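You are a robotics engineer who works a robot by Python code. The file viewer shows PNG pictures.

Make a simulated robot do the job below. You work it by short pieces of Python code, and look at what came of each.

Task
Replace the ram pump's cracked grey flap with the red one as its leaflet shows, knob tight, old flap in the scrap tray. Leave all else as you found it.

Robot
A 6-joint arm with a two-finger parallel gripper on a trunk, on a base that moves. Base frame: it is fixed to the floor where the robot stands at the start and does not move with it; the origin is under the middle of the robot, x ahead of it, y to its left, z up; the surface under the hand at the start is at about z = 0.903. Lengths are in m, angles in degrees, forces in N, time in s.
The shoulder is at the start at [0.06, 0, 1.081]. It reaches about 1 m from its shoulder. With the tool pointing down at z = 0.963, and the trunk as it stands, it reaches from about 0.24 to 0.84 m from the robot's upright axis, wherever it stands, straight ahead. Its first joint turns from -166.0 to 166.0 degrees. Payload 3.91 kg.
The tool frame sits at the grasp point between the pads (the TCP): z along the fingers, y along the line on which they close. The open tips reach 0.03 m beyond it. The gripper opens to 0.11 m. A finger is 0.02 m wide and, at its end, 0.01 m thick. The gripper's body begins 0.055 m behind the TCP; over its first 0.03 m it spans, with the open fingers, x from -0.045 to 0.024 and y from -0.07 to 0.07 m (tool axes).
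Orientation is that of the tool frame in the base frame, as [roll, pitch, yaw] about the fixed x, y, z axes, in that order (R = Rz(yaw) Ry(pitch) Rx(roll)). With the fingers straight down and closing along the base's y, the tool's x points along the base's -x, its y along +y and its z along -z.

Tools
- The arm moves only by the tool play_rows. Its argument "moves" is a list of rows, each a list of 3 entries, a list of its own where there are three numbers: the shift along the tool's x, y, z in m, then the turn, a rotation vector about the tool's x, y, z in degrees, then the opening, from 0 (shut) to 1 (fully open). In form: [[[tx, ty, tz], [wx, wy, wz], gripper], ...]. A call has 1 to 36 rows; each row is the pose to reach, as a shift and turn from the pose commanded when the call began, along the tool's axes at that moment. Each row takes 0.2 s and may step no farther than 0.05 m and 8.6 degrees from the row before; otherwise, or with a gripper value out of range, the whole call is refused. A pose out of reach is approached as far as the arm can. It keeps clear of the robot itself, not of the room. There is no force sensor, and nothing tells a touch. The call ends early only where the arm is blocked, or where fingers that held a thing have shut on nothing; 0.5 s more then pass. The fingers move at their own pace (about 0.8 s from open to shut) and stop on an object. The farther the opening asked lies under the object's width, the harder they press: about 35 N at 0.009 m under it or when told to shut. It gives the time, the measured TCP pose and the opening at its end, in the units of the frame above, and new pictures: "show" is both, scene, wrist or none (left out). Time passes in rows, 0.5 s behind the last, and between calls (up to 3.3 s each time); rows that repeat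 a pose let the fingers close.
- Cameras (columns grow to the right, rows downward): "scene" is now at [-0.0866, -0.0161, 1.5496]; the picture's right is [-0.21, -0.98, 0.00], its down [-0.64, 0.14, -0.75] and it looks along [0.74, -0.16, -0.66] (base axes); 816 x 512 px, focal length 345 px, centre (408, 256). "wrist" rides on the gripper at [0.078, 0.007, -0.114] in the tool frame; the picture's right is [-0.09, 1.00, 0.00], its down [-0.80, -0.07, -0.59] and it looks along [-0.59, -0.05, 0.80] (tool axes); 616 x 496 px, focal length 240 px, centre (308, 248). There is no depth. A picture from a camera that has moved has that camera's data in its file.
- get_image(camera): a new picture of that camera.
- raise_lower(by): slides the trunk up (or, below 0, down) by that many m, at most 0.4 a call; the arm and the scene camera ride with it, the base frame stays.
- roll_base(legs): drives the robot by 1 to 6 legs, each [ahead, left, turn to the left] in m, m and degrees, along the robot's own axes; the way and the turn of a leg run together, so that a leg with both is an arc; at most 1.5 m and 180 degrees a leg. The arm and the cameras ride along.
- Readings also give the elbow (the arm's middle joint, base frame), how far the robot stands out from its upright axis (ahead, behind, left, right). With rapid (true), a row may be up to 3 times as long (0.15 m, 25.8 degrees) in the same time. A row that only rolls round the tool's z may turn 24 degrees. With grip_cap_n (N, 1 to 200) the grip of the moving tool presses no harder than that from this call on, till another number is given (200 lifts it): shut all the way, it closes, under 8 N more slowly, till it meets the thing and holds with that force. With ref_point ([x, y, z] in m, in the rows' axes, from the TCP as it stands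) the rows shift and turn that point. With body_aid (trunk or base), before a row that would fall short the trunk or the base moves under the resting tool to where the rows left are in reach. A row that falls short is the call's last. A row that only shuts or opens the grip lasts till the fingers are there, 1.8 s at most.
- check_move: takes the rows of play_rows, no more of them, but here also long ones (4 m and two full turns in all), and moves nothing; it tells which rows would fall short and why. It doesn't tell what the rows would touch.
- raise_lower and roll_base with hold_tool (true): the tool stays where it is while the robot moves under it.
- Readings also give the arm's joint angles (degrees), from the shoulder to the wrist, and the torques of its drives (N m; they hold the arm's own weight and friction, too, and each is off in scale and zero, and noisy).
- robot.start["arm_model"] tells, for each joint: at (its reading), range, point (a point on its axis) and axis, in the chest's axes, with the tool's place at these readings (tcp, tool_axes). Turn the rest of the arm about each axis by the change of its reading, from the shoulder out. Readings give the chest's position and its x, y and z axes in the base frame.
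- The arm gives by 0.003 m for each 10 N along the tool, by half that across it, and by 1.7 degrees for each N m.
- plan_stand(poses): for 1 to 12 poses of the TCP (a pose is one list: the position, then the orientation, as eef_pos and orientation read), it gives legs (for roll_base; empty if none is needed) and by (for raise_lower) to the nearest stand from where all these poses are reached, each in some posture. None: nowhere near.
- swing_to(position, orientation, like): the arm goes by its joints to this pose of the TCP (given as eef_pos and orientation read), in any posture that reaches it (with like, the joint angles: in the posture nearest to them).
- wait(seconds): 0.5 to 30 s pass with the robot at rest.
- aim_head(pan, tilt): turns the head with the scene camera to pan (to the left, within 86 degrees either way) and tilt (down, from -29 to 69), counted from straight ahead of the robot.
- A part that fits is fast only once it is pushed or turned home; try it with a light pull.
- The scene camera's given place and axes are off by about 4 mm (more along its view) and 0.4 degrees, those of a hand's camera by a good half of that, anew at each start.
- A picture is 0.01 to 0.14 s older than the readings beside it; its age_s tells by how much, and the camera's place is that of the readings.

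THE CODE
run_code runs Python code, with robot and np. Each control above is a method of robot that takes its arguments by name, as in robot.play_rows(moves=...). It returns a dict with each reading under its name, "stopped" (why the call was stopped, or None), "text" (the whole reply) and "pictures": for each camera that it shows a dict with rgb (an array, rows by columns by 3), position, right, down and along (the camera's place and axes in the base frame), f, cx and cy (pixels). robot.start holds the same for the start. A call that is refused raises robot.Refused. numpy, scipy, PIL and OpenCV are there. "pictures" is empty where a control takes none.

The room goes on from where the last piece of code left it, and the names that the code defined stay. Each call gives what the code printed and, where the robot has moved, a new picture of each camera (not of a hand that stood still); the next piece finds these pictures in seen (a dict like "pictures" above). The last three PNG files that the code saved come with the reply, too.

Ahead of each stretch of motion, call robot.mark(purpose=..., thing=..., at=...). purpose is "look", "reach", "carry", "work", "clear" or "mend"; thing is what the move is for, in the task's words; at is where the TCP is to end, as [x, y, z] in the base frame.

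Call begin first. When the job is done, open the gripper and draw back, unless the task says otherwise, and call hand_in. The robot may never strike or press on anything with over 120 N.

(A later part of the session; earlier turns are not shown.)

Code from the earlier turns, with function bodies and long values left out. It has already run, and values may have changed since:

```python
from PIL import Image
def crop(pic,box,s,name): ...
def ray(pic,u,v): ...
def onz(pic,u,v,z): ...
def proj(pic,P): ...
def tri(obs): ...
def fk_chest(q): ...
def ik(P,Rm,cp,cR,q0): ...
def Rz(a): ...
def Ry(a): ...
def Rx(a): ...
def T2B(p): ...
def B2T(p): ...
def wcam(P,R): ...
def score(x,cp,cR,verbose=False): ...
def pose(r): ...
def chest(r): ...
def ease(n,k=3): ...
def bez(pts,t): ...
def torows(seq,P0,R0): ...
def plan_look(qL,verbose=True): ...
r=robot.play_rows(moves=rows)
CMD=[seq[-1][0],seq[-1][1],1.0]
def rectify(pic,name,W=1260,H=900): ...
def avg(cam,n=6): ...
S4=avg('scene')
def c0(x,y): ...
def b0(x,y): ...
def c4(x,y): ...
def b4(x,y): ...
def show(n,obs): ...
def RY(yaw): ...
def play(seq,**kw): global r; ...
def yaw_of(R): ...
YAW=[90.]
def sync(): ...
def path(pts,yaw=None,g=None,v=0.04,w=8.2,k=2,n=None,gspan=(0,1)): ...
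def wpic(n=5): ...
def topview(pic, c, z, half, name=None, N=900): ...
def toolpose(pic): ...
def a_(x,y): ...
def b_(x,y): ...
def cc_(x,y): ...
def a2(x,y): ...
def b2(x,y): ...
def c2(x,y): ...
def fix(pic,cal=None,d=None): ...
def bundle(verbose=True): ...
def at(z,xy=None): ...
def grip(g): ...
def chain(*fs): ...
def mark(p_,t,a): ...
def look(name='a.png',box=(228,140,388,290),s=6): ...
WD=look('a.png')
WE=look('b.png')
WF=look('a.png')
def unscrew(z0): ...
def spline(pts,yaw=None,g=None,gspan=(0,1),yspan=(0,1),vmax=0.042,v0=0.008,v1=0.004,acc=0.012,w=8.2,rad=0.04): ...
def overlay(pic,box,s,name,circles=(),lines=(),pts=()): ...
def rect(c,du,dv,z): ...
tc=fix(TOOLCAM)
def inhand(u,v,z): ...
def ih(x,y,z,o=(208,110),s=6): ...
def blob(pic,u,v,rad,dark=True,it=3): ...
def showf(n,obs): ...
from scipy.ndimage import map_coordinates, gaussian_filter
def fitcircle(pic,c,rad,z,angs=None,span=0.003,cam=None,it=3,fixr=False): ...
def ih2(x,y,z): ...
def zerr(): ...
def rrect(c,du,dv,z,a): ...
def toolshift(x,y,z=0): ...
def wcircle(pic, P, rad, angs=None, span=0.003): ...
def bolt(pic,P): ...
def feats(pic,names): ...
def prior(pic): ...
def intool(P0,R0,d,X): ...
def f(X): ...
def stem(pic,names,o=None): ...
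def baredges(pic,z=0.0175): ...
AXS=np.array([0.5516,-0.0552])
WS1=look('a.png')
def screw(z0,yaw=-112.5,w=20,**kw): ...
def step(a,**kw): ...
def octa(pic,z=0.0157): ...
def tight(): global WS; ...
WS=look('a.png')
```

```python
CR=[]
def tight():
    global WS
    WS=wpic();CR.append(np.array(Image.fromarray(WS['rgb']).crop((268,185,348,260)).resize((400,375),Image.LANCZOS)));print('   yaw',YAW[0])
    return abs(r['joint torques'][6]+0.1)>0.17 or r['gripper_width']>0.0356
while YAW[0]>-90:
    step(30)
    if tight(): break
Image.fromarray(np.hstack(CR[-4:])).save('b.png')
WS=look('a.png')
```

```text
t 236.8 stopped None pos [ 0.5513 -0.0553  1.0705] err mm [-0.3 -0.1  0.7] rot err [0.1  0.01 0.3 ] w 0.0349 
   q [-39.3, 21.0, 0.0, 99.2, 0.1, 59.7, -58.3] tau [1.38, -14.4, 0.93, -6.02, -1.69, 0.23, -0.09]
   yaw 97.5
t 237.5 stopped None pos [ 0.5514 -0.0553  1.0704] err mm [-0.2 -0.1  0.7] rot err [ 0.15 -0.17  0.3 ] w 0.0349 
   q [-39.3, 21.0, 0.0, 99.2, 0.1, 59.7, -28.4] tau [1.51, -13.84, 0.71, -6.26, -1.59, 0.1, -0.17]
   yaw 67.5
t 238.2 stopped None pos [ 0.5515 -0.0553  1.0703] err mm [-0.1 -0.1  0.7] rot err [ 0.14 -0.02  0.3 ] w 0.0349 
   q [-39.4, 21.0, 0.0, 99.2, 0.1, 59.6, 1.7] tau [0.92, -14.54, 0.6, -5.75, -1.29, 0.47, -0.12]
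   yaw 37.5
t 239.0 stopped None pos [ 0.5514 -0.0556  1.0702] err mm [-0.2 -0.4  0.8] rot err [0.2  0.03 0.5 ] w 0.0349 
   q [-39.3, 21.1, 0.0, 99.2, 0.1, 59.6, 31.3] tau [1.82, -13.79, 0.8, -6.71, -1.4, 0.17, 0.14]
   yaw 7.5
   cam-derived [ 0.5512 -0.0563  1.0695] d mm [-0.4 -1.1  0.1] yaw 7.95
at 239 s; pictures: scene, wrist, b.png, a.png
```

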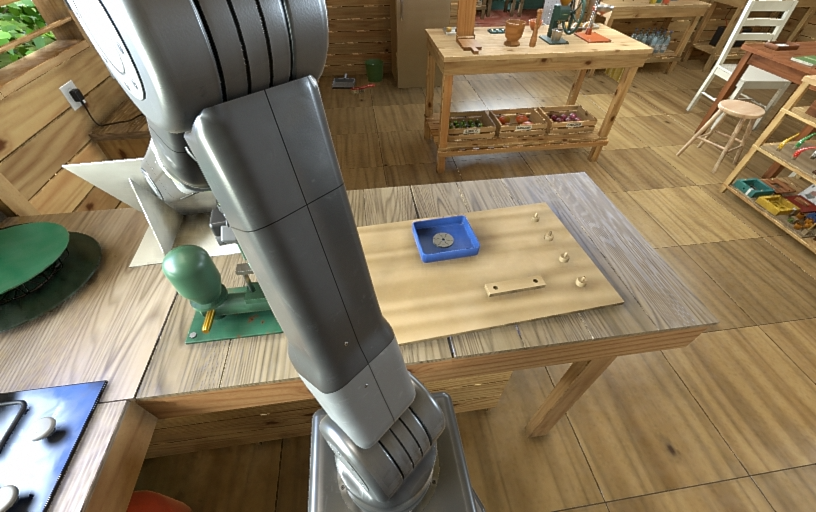

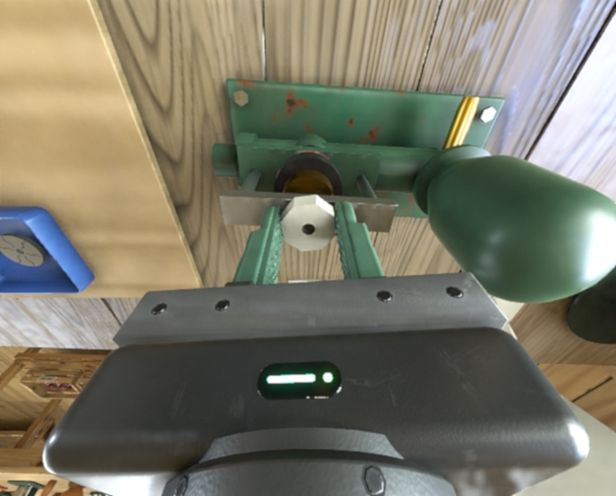

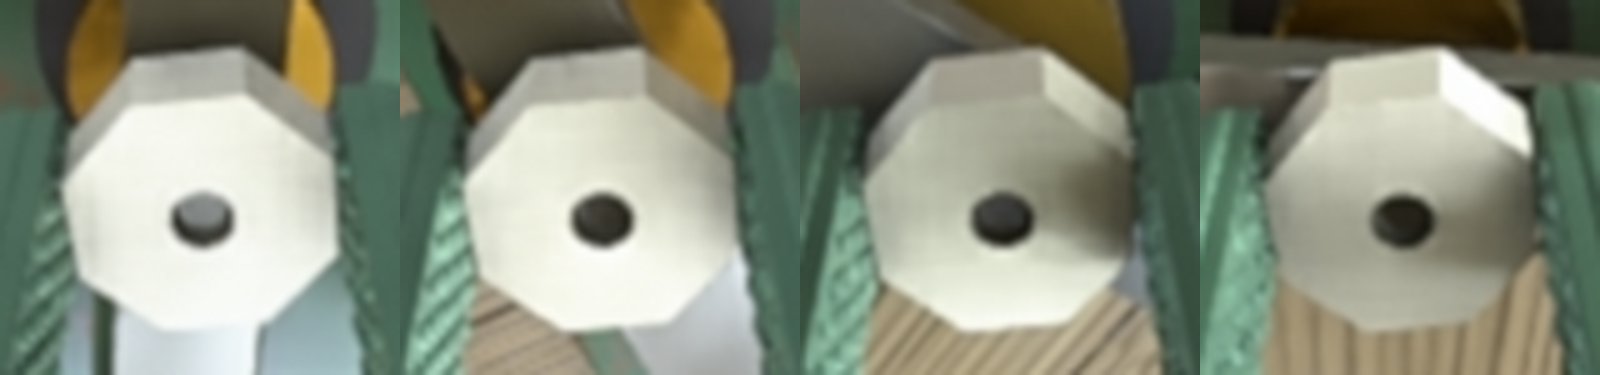

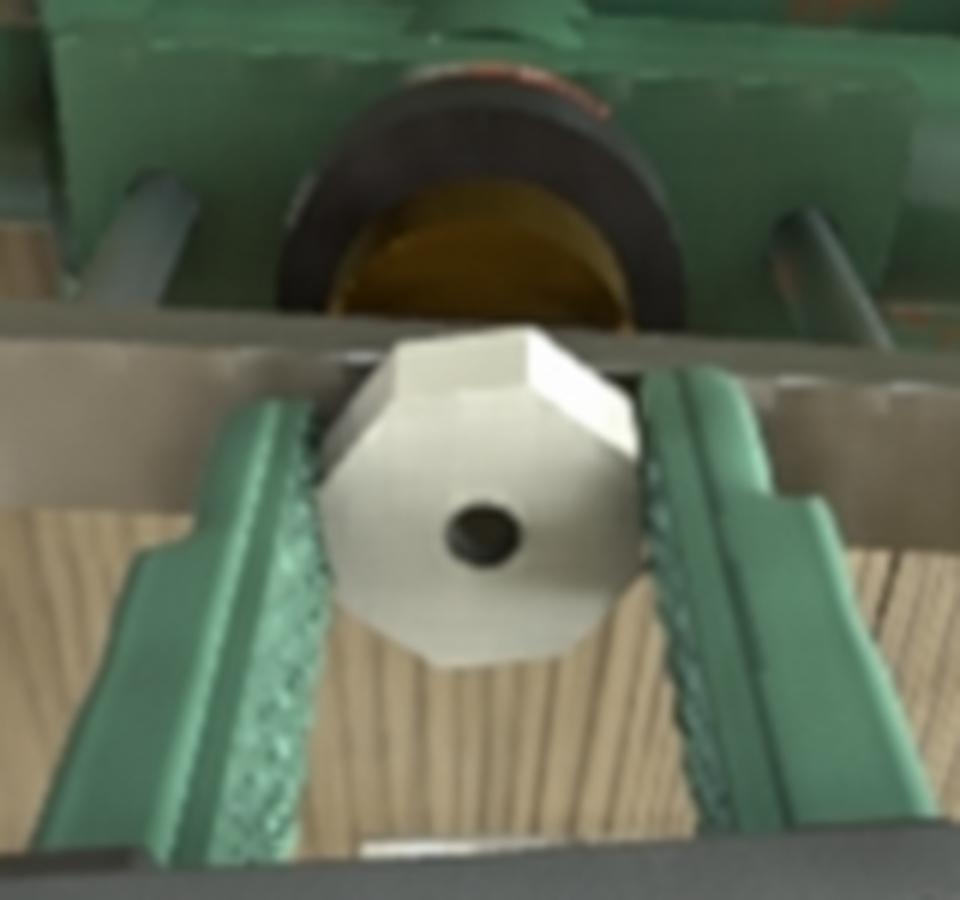

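```python
CR=[]
for i in range(4):
    step(8,grip_cap_n=200)
    tight()
    if r['joint torques'][6]+0.1>0.7 or r['gripper_width']>0.0358: break
Image.fromarray(np.hstack(CR[-4:])).save('b.png')
WS=look('a.png')
```

```text
t 239.7 stopped None pos [ 0.5513 -0.0556  1.0704] err mm [-0.3 -0.4  1. ] rot err [ 0.1 -0.   0.3] w 0.0336 
   q [-39.3, 21.0, 0.0, 99.2, 0.2, 59.7, 39.5] tau [1.68, -13.85, 0.54, -6.59, -1.52, 0.39, 0.12]
   yaw -0.5
t 240.3 stopped None pos [ 0.5514 -0.0556  1.0704] err mm [-0.2 -0.4  1. ] rot err [ 0.1  -0.01  0.6 ] w 0.0336 
   q [-39.3, 21.0, 0.0, 99.2, 0.2, 59.7, 47.2] tau [1.59, -14.28, 0.68, -6.8, -1.38, 0.31, 0.28]
   yaw -8.5
t 240.8 stopped None pos [ 0.5515 -0.0556  1.0704] err mm [-0.1 -0.4  1.1] rot err [0.12 0.07 1.1 ] w 0.0336 
   q [-39.2, 21.0, 0.0, 99.2, 0.2, 59.7, 54.7] tau [2.01, -13.92, 0.88, -6.61, -1.07, 0.25, 0.43]
   yaw -16.5
t 241.3 stopped None pos [ 0.5512 -0.0555  1.0704] err mm [-0.4 -0.3  1.1] rot err [0.17 0.14 1.5 ] w 0.0335 
   q [-39.3, 21.0, 0.0, 99.2, 0.2, 59.6, 62.3] tau [2.95, -13.67, 0.72, -6.89, -1.2, 0.28, 0.66]
   yaw -24.5
   cam-derived [ 0.5508 -0.0547  1.0682] d mm [-0.8  0.5 -1.1] yaw -23.08
at 241 s; pictures: scene, wrist, b.png, a.png
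```

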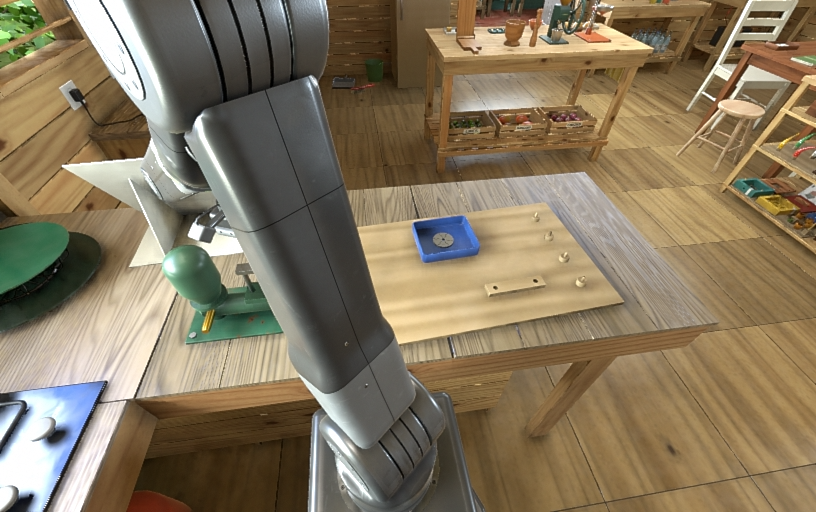

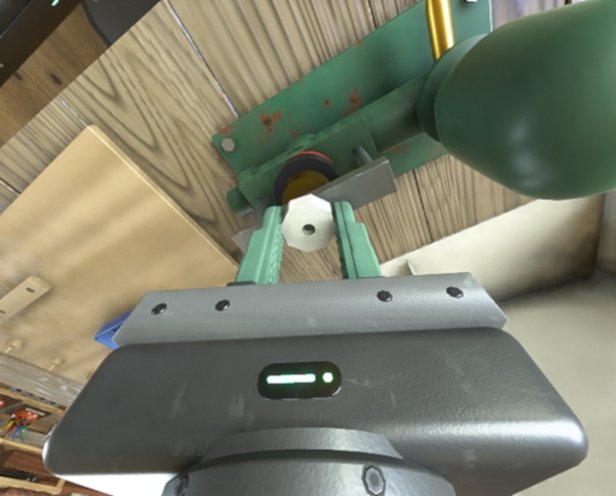

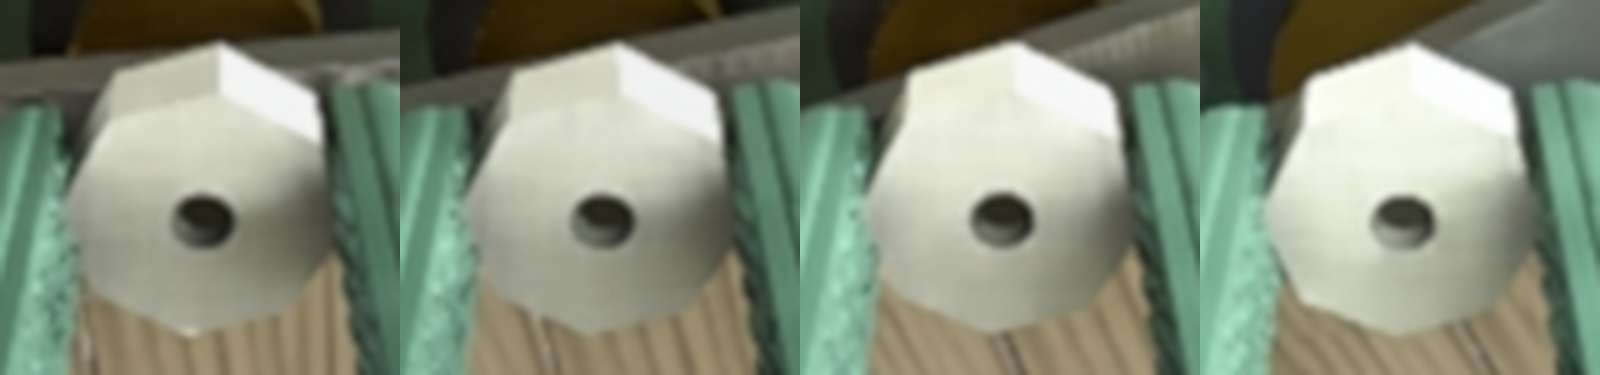

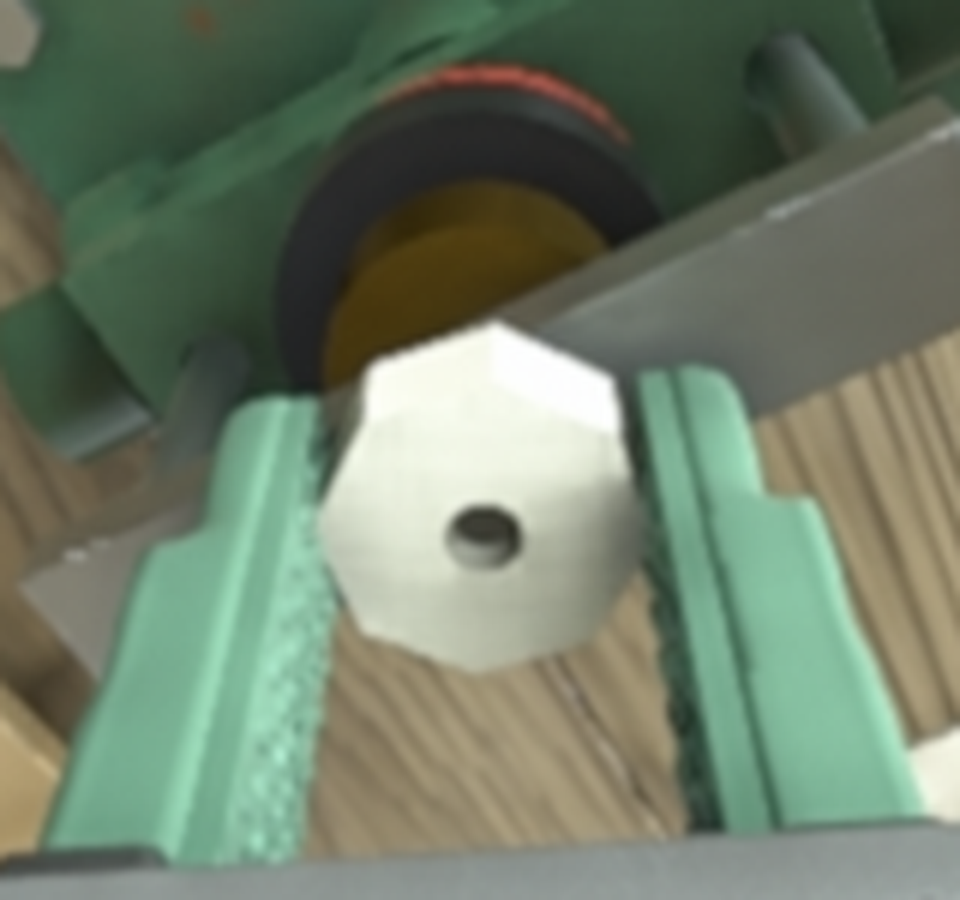

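```python
CR=CR[-1:]
step(9);tight()
play(path([at(1.0698,AXS)],yaw=YAW[0]+3,n=2));tight()
Image.fromarray(np.hstack(CR[-4:])).save('b.png')
```

```text
t 241.9 stopped None pos [ 0.5508 -0.0553  1.0704] err mm [-0.8 -0.1  1.2] rot err [ 0.03 -0.14  1.5 ] w 0.0335 
   q [-39.5, 21.0, 0.0, 99.3, 0.1, 59.6, 71.5] tau [1.25, -13.27, 0.73, -6.61, -0.72, 0.31, 0.57]
   yaw -33.5
t 242.5 stopped None pos [ 0.551  -0.0554  1.0704] err mm [-0.6 -0.2  0.6] rot err [ 0.14  0.03 -1.  ] w 0.0335 
   q [-39.3, 20.9, 0.0, 99.2, 0.2, 59.7, 70.7] tau [1.17, -15.21, 0.78, -6.99, -1.65, 0.22, -0.41]
   yaw -30.5
at 242 s; pictures: scene, wrist, b.png
```

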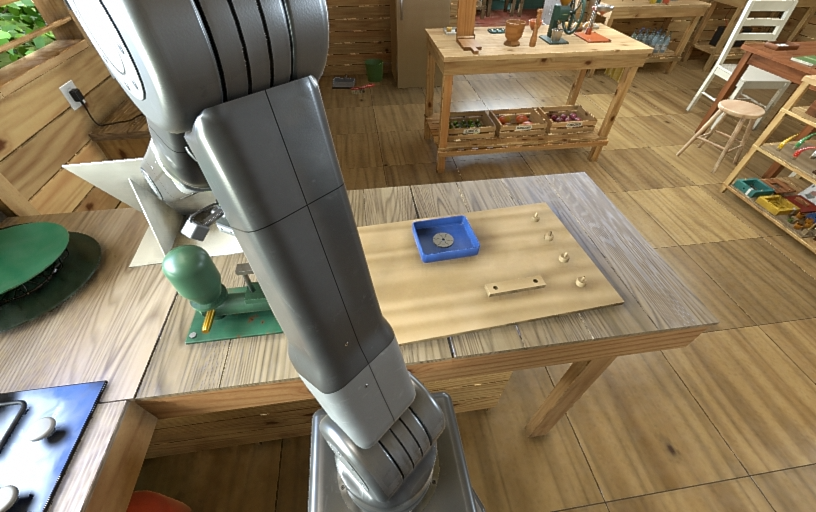

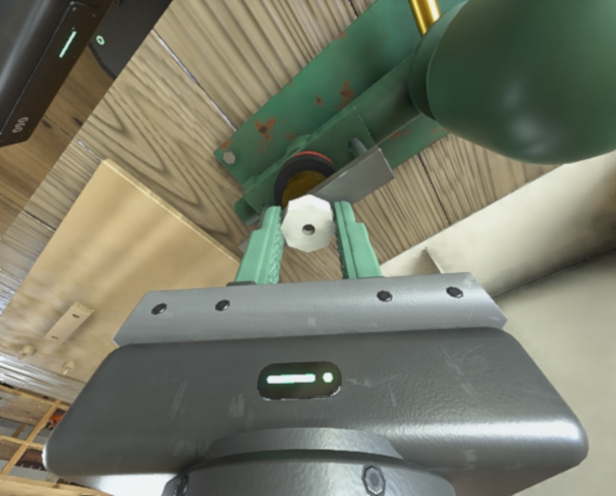

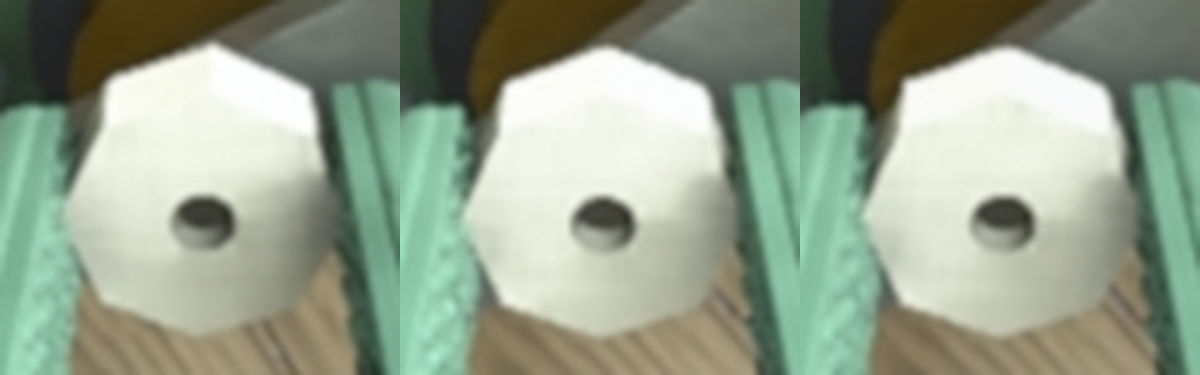

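```python
CR=CR[-1:]
play(path([at(1.0695,AXS)],yaw=YAW[0]-17,n=4));tight()
Image.fromarray(np.hstack(CR[-4:])).save('b.png')
Image.fromarray(np.hstack([topview(fix(w),AXS,1.0546,0.025,N=500) for w in (WD,WS)])).save('a.png')
```

```text
t 243.5 stopped None pos [ 0.552  -0.0555  1.0705] err mm [ 0.4 -0.3  1. ] rot err [0.21 0.06 1.  ] w 0.035 
   q [-39.2, 21.0, 0.0, 99.1, 0.2, 59.8, 85.7] tau [0.45, -13.75, 0.71, -5.94, -0.72, 0.34, 0.27]
   yaw -47.5
at 243 s; pictures: scene, wrist, b.png, a.png
```

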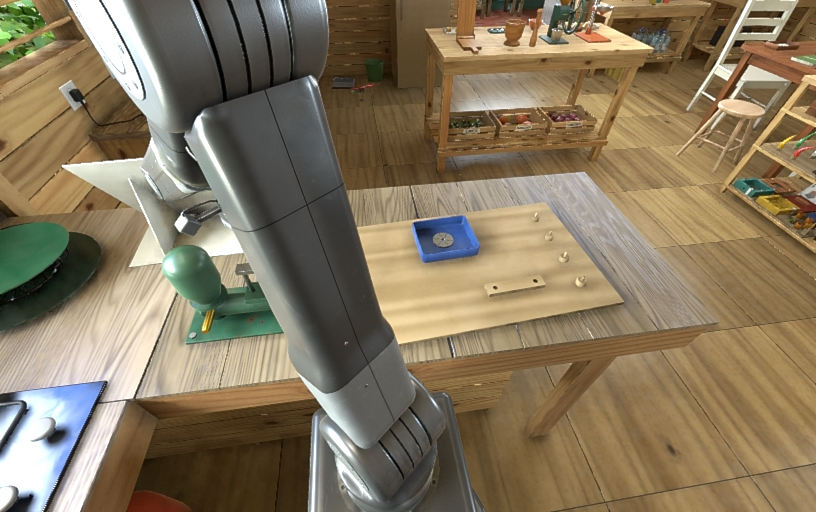

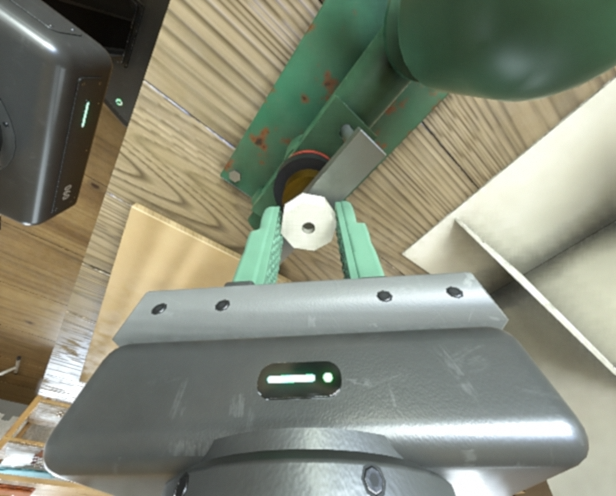

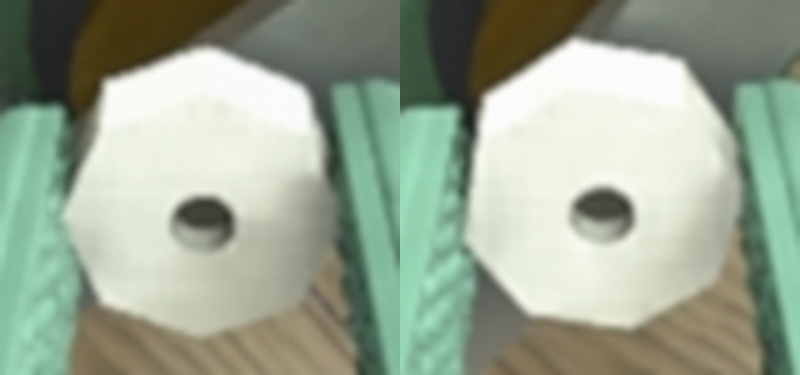

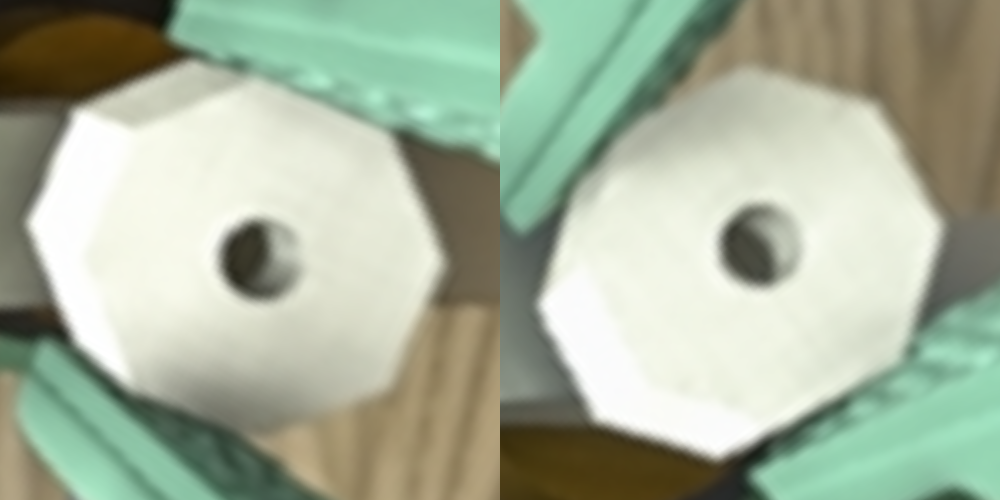

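```python
END=np.array([0.50,-0.33,1.20])
mark('clear','knob',END)
play(grip(0.5))
WZ=look('a.png')
play(spline([at(1.20,AXS),END],rad=[(0.08,0.14)],g=1.0,gspan=(0.2,0.8),yaw=-47.5,v1=0.004))
SZ=avg('scene',10);WZ2=wpic()
Image.fromarray(np.hstack([topview(fix(w),AXS,1.0546,0.025,N=450) for w in (WD,WS,WZ)])).save('a.png')
Image.fromarray(np.vstack([np.array(Image.fromarray(w['rgb']).crop((215,245,335,310)).resize((1080,585),Image.LANCZOS)) for w in (S4,SZ)])).save('b.png')
crop(SZ,(40,130,700,370),2.2,'c.png')
```

```text
t 244.2 stopped None pos [ 0.5527 -0.0554  1.0715] err mm [ 1.1 -0.2  2. ] rot err [0.15 0.14 0.1 ] w 0.0552 
   q [-39.2, 21.0, 0.0, 99.0, 0.2, 59.9, 86.6] tau [0.22, -13.1, 0.72, -6.56, -0.95, 0.09, -0.07]
   cam-derived [ 0.551  -0.0574  1.0697] d mm [-0.6 -2.2  0.2] yaw -47.47
t 248.2 stopped None pos [ 0.5    -0.3302  1.2025] err mm [-0.  -0.2  2.5] rot err [-0.14  0.01 -0.  ] w 0.1089 
   q [1.7, -0.3, 0.0, 99.2, -0.2, 81.0, 45.9] tau [0.8, -6.55, 0.69, -8.27, -0.93, 0.15, -0.12]
at 248 s; pictures: scene, wrist, a.png, b.png, c.png
```

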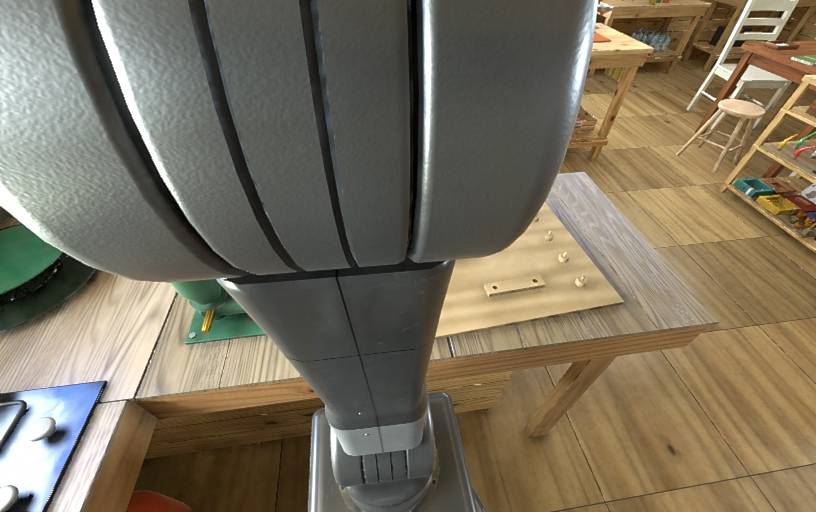

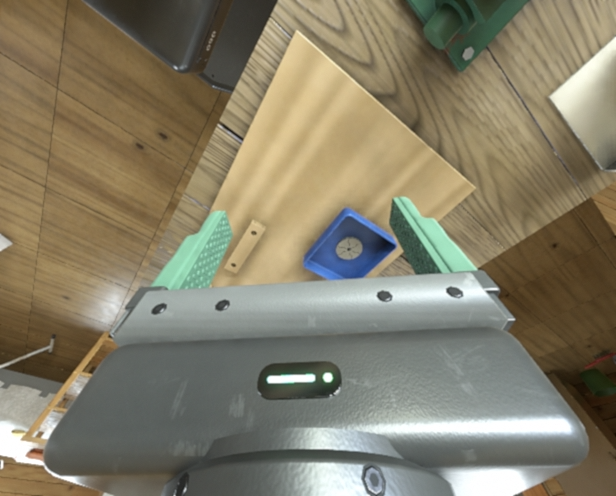

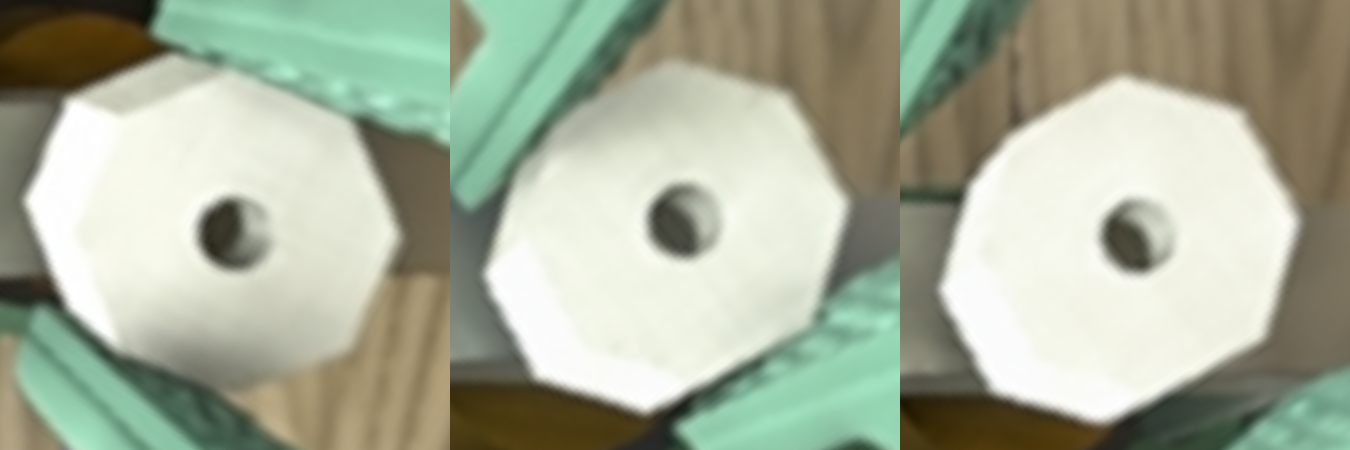

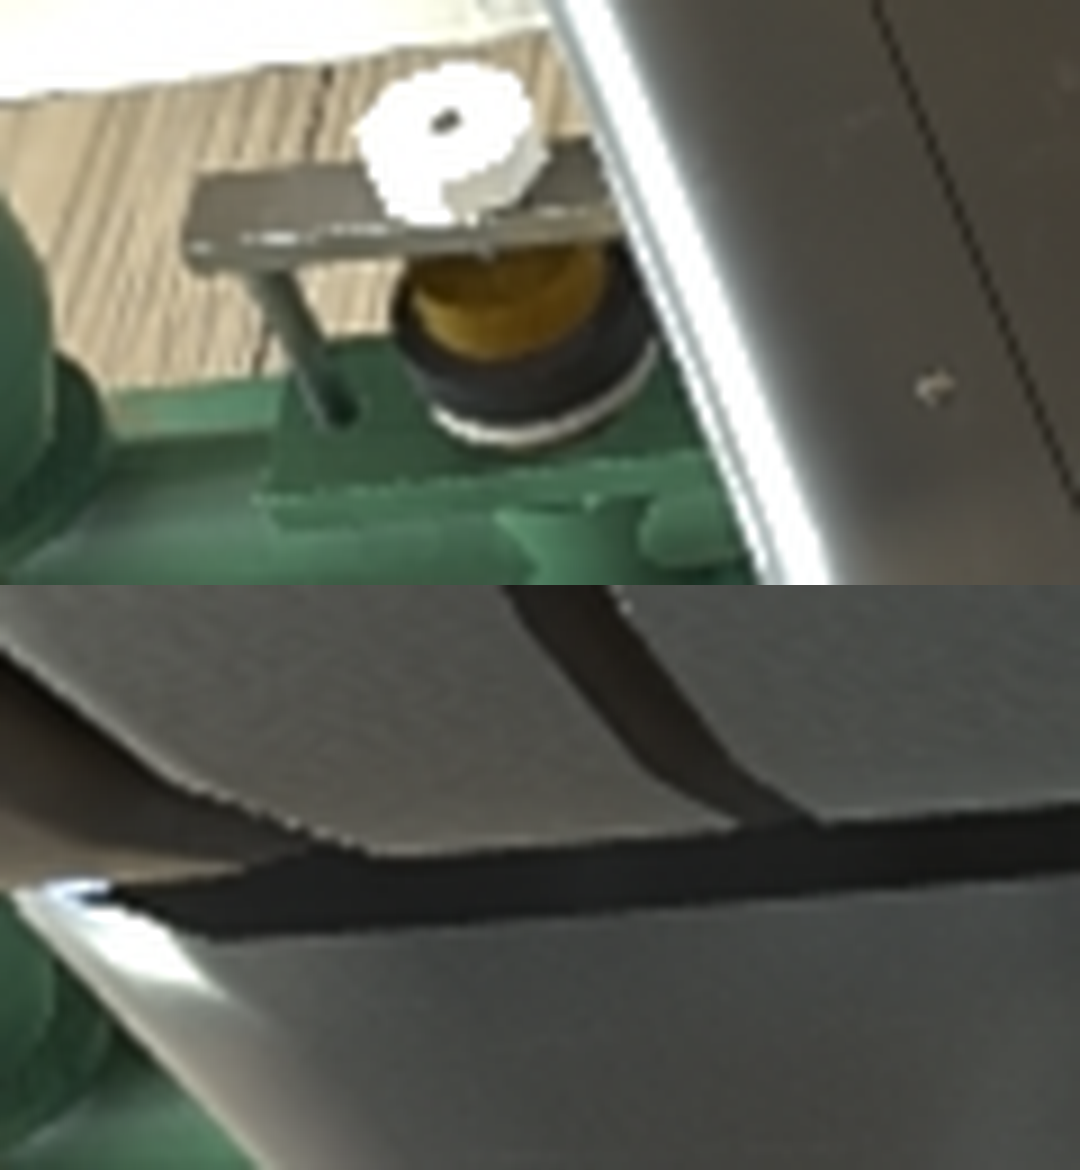

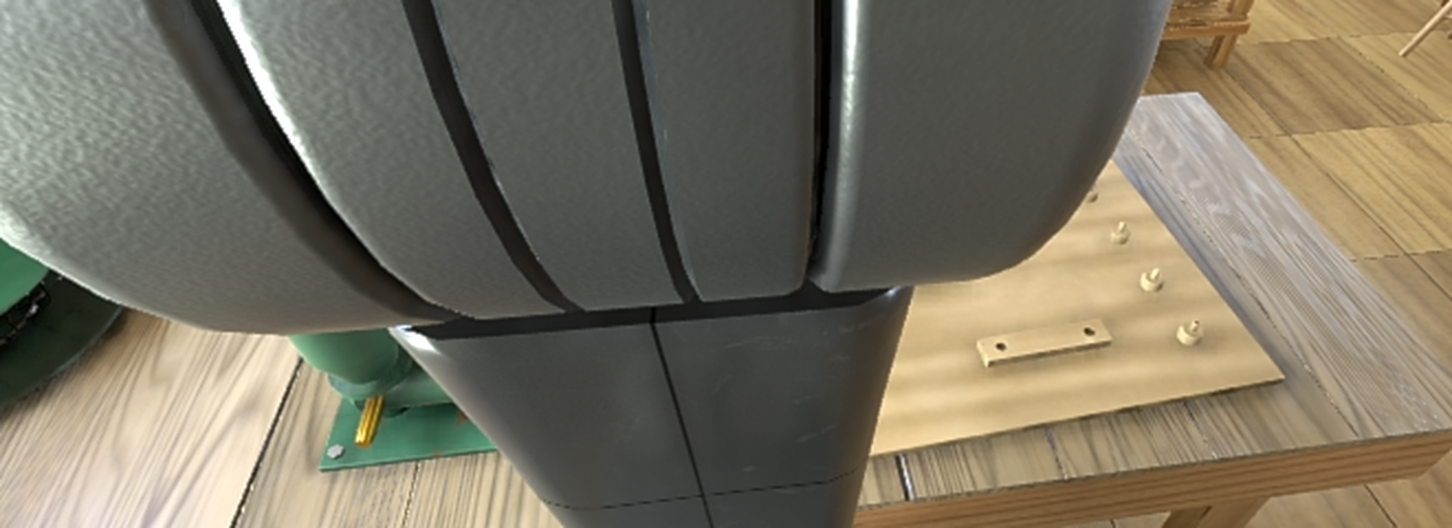

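Request:
hand_in()

```text
Handed in.
```

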